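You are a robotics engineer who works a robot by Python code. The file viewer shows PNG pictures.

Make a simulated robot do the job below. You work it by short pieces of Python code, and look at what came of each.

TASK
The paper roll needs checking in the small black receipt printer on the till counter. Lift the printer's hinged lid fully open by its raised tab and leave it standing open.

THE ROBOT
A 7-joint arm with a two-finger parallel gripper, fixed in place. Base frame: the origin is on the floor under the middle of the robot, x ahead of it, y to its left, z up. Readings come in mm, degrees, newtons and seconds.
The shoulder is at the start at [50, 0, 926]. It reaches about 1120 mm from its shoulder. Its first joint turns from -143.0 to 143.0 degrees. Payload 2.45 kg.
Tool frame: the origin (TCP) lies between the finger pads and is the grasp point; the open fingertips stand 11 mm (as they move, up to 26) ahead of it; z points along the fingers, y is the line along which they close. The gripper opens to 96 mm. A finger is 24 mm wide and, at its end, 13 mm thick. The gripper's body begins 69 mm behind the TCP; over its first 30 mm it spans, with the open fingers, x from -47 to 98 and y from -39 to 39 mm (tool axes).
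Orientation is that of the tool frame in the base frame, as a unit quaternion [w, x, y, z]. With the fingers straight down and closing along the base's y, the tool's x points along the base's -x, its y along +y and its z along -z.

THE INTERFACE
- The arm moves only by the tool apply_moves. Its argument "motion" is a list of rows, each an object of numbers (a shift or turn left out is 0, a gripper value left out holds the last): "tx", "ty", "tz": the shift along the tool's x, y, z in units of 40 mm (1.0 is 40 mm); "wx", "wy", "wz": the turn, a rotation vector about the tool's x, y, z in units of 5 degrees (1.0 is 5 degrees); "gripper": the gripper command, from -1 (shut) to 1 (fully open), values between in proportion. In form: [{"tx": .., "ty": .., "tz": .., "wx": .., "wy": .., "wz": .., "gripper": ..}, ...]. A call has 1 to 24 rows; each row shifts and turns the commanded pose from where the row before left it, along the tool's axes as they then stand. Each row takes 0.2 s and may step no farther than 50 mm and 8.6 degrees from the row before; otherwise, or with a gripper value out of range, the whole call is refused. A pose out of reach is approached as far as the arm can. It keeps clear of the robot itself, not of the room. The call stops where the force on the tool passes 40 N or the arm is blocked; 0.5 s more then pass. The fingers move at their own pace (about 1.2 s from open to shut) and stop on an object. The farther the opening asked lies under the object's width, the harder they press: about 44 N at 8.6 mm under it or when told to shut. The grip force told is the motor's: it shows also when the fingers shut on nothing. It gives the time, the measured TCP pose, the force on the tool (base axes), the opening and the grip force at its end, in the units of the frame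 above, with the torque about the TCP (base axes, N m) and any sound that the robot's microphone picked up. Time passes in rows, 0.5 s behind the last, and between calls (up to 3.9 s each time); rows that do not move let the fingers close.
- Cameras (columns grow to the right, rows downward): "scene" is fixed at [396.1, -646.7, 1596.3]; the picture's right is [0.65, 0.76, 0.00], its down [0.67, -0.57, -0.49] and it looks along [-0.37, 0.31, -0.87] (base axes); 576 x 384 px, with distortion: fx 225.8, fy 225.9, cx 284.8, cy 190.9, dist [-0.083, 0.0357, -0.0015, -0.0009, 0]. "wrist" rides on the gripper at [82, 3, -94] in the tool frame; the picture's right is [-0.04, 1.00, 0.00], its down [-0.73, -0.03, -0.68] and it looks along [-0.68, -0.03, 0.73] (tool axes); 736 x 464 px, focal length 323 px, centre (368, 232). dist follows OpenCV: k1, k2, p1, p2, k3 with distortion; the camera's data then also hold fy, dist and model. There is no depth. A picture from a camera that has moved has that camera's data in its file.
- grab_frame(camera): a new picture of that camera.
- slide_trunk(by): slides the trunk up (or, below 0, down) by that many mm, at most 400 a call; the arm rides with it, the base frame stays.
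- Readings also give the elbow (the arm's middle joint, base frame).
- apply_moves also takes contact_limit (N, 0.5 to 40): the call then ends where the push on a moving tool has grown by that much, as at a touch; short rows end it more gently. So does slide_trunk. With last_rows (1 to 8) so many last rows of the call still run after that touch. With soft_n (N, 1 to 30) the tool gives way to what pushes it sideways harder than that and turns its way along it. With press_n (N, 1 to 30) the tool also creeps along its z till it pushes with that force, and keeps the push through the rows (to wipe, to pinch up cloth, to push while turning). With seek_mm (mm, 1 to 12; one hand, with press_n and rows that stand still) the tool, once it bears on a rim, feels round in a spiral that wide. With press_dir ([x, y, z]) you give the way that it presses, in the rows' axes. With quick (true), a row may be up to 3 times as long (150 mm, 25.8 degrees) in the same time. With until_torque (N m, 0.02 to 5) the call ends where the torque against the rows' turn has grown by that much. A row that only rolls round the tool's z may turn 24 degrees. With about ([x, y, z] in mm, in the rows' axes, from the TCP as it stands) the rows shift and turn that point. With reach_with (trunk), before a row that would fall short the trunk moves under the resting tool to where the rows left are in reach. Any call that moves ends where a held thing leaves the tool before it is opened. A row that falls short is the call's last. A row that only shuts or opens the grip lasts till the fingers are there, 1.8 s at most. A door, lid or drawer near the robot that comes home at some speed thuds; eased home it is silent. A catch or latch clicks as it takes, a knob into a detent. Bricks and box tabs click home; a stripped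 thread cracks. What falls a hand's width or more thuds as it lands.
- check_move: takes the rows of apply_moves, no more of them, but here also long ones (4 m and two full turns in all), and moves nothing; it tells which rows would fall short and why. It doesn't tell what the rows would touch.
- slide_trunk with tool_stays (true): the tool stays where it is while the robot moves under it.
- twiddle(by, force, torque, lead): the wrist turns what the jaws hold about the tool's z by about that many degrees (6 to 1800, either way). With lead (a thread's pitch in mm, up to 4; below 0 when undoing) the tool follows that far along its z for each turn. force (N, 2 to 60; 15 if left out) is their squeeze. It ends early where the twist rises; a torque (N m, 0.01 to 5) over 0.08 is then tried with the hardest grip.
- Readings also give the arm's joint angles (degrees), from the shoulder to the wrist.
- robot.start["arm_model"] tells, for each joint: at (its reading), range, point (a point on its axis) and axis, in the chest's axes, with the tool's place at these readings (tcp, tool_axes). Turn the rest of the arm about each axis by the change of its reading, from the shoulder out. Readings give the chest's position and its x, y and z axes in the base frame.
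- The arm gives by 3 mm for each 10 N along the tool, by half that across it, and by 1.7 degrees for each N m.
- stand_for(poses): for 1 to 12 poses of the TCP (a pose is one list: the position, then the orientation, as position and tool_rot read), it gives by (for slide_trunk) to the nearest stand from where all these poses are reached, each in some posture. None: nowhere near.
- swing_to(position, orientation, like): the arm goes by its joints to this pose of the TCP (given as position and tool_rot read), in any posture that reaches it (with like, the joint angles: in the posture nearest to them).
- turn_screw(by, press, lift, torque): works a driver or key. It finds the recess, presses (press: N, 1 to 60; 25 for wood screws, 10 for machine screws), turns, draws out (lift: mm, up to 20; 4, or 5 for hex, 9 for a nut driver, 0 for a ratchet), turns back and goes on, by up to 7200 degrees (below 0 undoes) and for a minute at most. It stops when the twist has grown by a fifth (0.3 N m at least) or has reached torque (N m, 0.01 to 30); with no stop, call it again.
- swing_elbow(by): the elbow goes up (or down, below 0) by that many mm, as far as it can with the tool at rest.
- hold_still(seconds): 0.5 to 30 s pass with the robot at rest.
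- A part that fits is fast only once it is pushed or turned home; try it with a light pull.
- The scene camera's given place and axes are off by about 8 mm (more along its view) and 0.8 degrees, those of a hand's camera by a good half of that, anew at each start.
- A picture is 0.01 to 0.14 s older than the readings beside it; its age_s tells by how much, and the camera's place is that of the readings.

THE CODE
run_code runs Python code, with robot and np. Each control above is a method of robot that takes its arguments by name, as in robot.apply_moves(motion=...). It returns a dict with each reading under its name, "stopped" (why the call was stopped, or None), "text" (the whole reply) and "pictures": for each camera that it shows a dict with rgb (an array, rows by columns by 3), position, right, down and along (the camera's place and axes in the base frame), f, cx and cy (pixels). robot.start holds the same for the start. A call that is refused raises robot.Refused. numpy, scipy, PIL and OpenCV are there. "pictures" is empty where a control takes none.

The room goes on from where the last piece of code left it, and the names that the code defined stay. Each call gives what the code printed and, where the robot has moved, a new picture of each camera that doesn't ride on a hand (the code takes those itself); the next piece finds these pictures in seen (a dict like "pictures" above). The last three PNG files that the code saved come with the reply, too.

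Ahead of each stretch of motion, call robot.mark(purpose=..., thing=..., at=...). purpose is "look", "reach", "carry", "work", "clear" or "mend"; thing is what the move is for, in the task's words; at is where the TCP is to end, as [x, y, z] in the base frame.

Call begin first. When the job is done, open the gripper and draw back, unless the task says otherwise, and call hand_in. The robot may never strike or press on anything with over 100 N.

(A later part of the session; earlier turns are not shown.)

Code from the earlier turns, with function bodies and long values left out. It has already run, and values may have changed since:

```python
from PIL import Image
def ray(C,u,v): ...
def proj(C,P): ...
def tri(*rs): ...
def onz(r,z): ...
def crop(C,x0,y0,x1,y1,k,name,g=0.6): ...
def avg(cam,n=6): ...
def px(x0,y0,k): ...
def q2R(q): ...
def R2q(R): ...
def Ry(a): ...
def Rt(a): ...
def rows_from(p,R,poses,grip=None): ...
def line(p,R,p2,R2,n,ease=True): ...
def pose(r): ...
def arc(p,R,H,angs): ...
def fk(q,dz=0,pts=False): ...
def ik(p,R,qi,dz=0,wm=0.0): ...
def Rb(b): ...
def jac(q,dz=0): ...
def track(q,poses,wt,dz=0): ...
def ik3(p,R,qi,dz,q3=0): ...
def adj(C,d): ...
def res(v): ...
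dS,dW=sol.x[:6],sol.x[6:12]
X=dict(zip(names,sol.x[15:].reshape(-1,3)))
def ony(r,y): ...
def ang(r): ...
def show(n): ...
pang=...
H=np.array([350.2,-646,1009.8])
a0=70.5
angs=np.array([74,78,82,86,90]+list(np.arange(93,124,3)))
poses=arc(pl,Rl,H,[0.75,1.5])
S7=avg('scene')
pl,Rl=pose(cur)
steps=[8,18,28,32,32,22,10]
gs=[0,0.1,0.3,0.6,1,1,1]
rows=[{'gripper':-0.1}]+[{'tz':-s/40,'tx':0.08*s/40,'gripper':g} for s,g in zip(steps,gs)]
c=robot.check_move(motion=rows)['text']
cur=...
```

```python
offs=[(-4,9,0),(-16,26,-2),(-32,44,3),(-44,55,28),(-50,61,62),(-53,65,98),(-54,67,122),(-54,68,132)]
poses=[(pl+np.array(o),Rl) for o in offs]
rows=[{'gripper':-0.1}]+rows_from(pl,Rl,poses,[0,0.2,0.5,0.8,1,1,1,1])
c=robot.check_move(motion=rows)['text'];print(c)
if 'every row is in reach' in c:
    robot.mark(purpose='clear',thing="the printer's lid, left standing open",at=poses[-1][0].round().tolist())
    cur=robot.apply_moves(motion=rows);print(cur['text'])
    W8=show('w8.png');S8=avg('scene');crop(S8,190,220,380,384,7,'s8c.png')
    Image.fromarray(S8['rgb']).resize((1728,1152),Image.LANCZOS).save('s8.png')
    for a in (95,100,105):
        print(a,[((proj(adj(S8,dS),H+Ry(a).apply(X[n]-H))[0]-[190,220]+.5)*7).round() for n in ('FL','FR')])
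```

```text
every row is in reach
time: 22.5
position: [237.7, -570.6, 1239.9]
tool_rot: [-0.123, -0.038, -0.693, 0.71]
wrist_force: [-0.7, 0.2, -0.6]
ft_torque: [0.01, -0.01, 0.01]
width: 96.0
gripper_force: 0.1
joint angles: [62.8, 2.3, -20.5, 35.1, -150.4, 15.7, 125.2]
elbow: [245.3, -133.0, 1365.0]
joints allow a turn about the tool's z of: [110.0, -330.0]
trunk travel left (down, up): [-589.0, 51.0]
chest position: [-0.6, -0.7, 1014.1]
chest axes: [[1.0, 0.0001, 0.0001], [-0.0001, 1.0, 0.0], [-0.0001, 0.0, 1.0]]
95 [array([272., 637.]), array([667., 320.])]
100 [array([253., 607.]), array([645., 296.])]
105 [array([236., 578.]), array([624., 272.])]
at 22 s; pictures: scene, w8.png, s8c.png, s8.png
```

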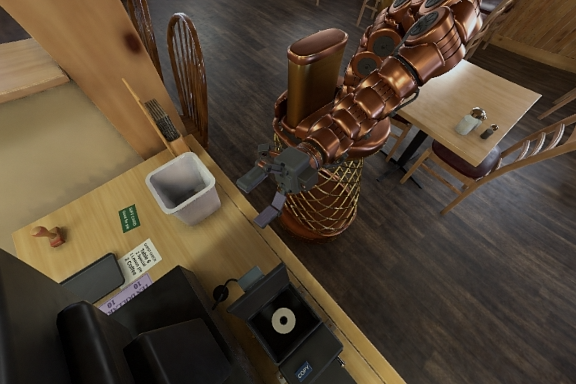

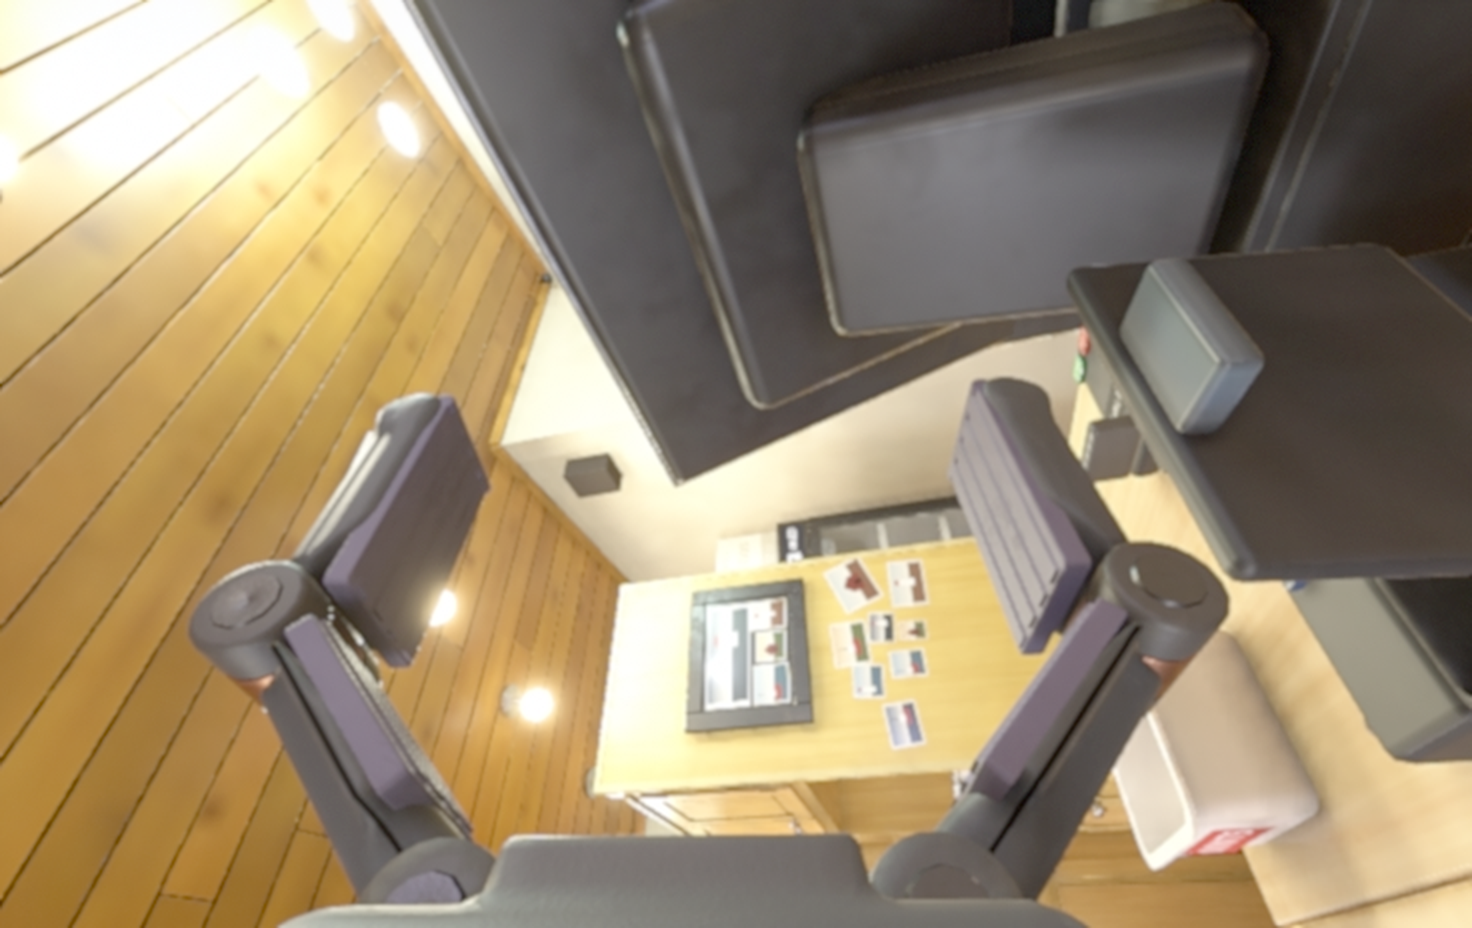

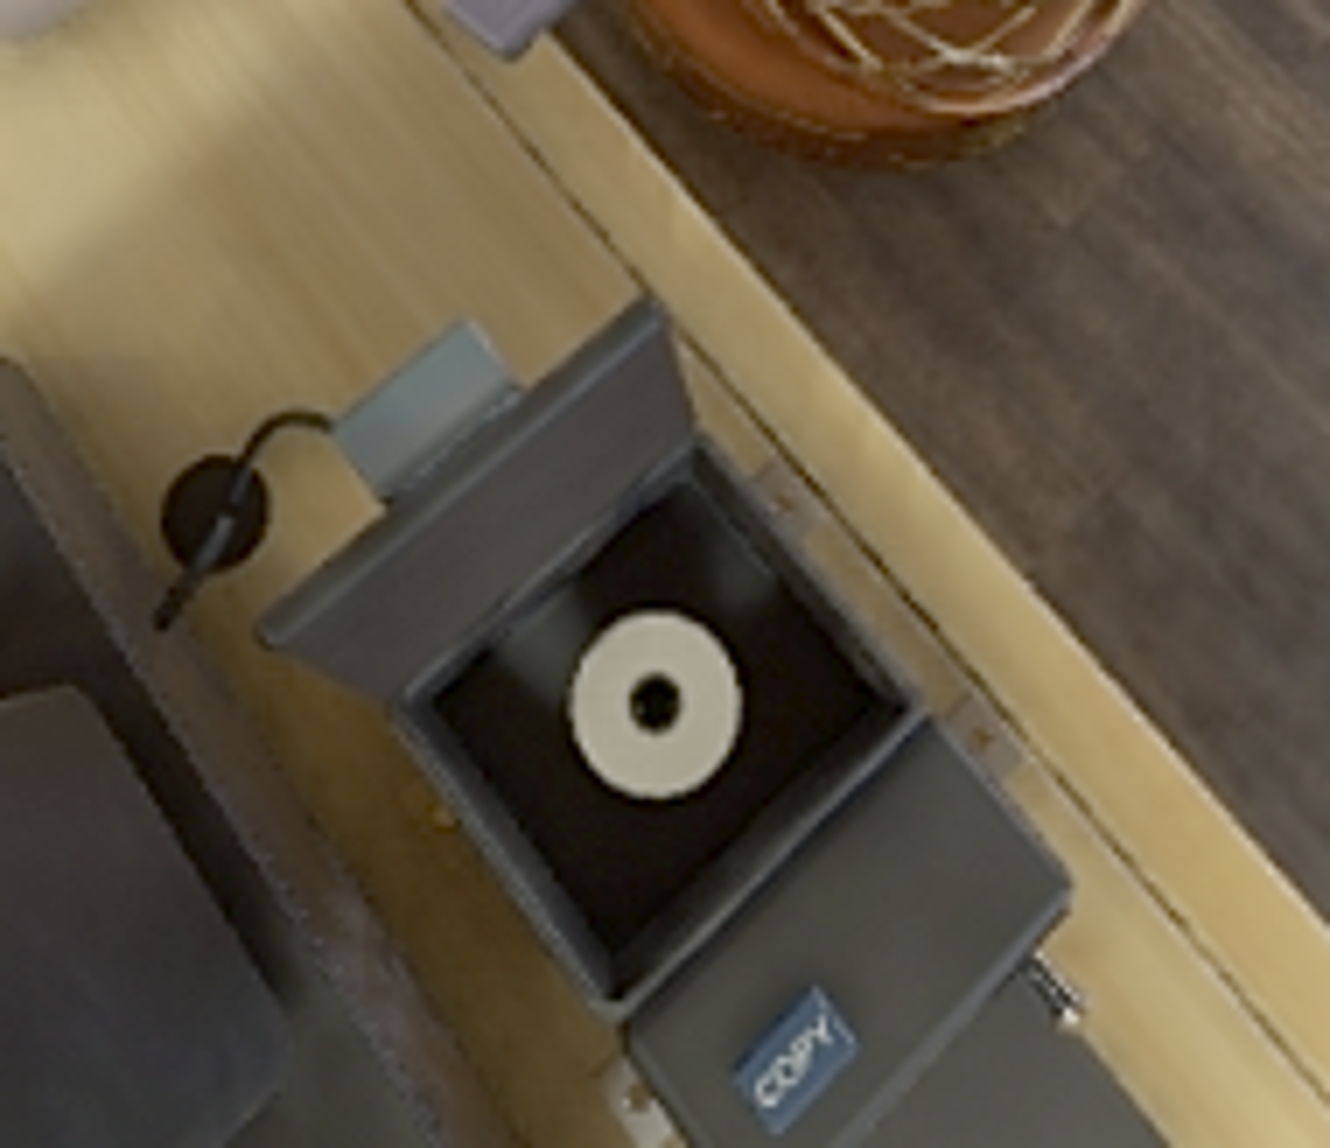

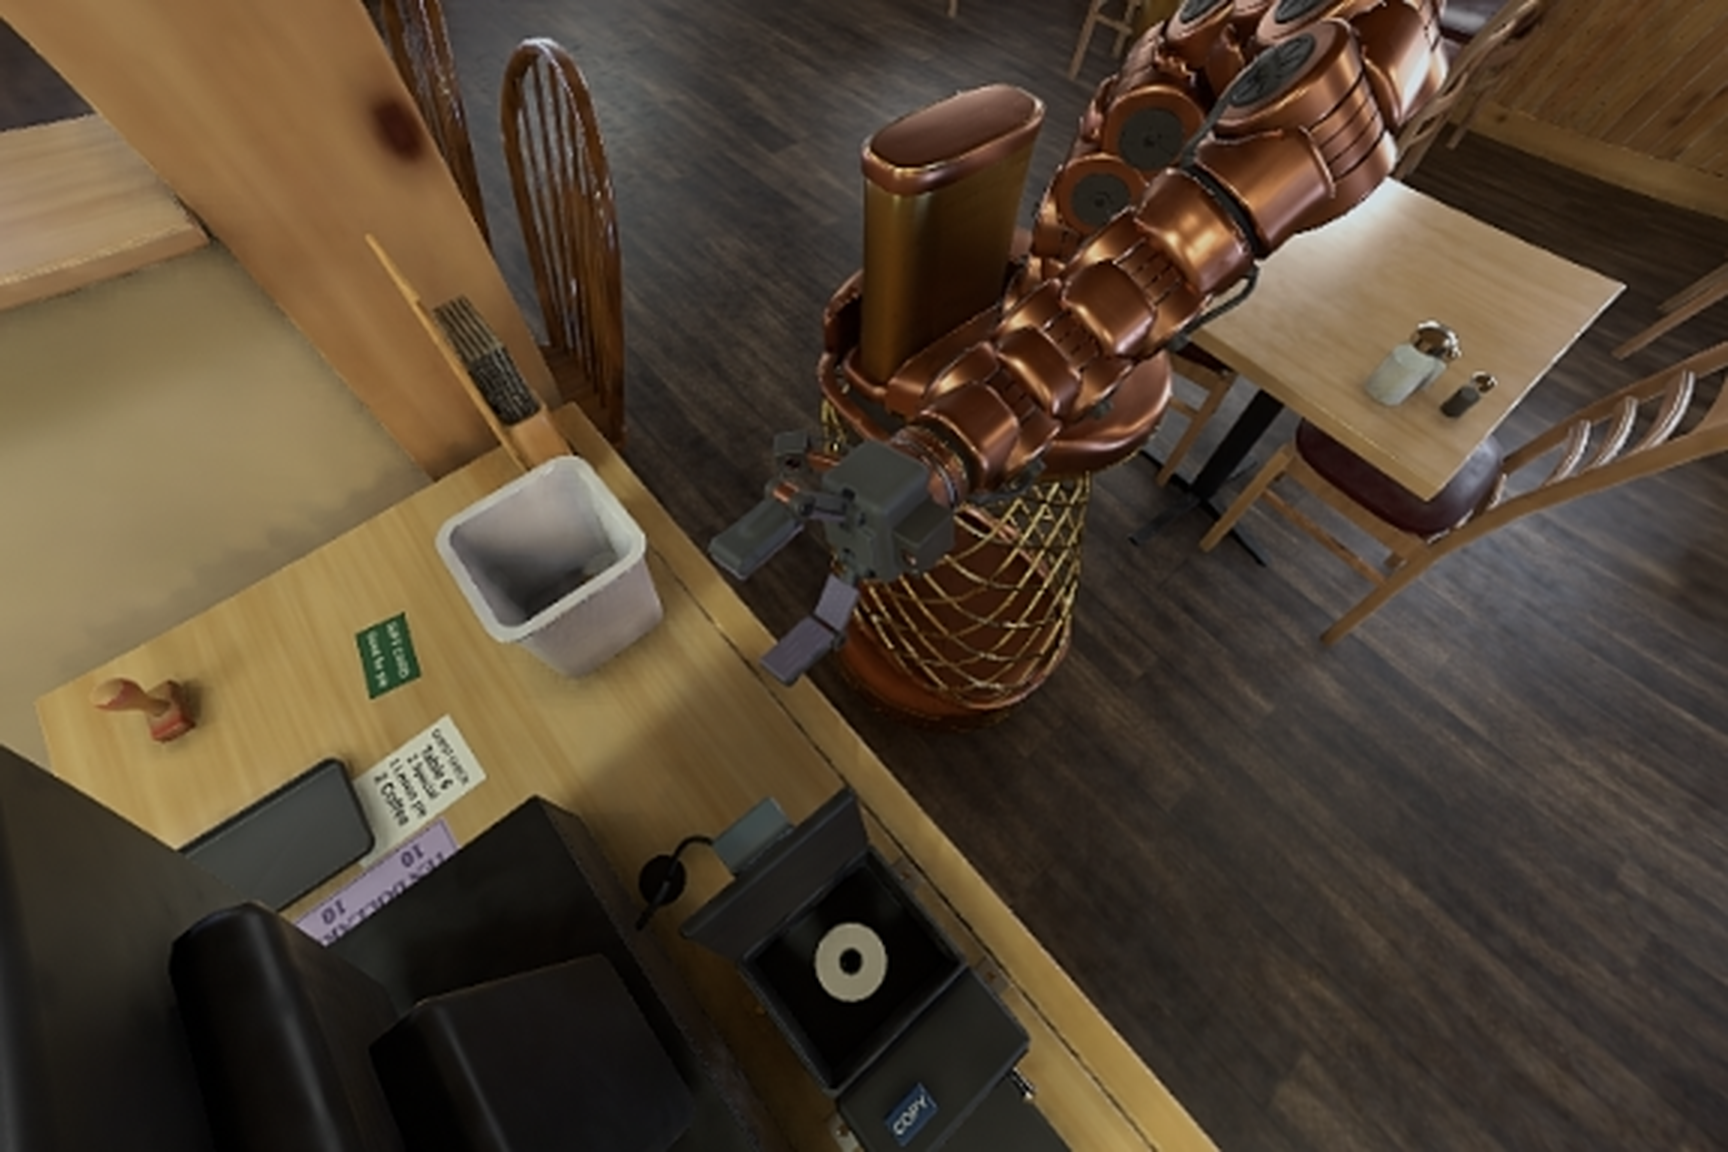

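Request:
hand_in()

```text
Handed in.
```

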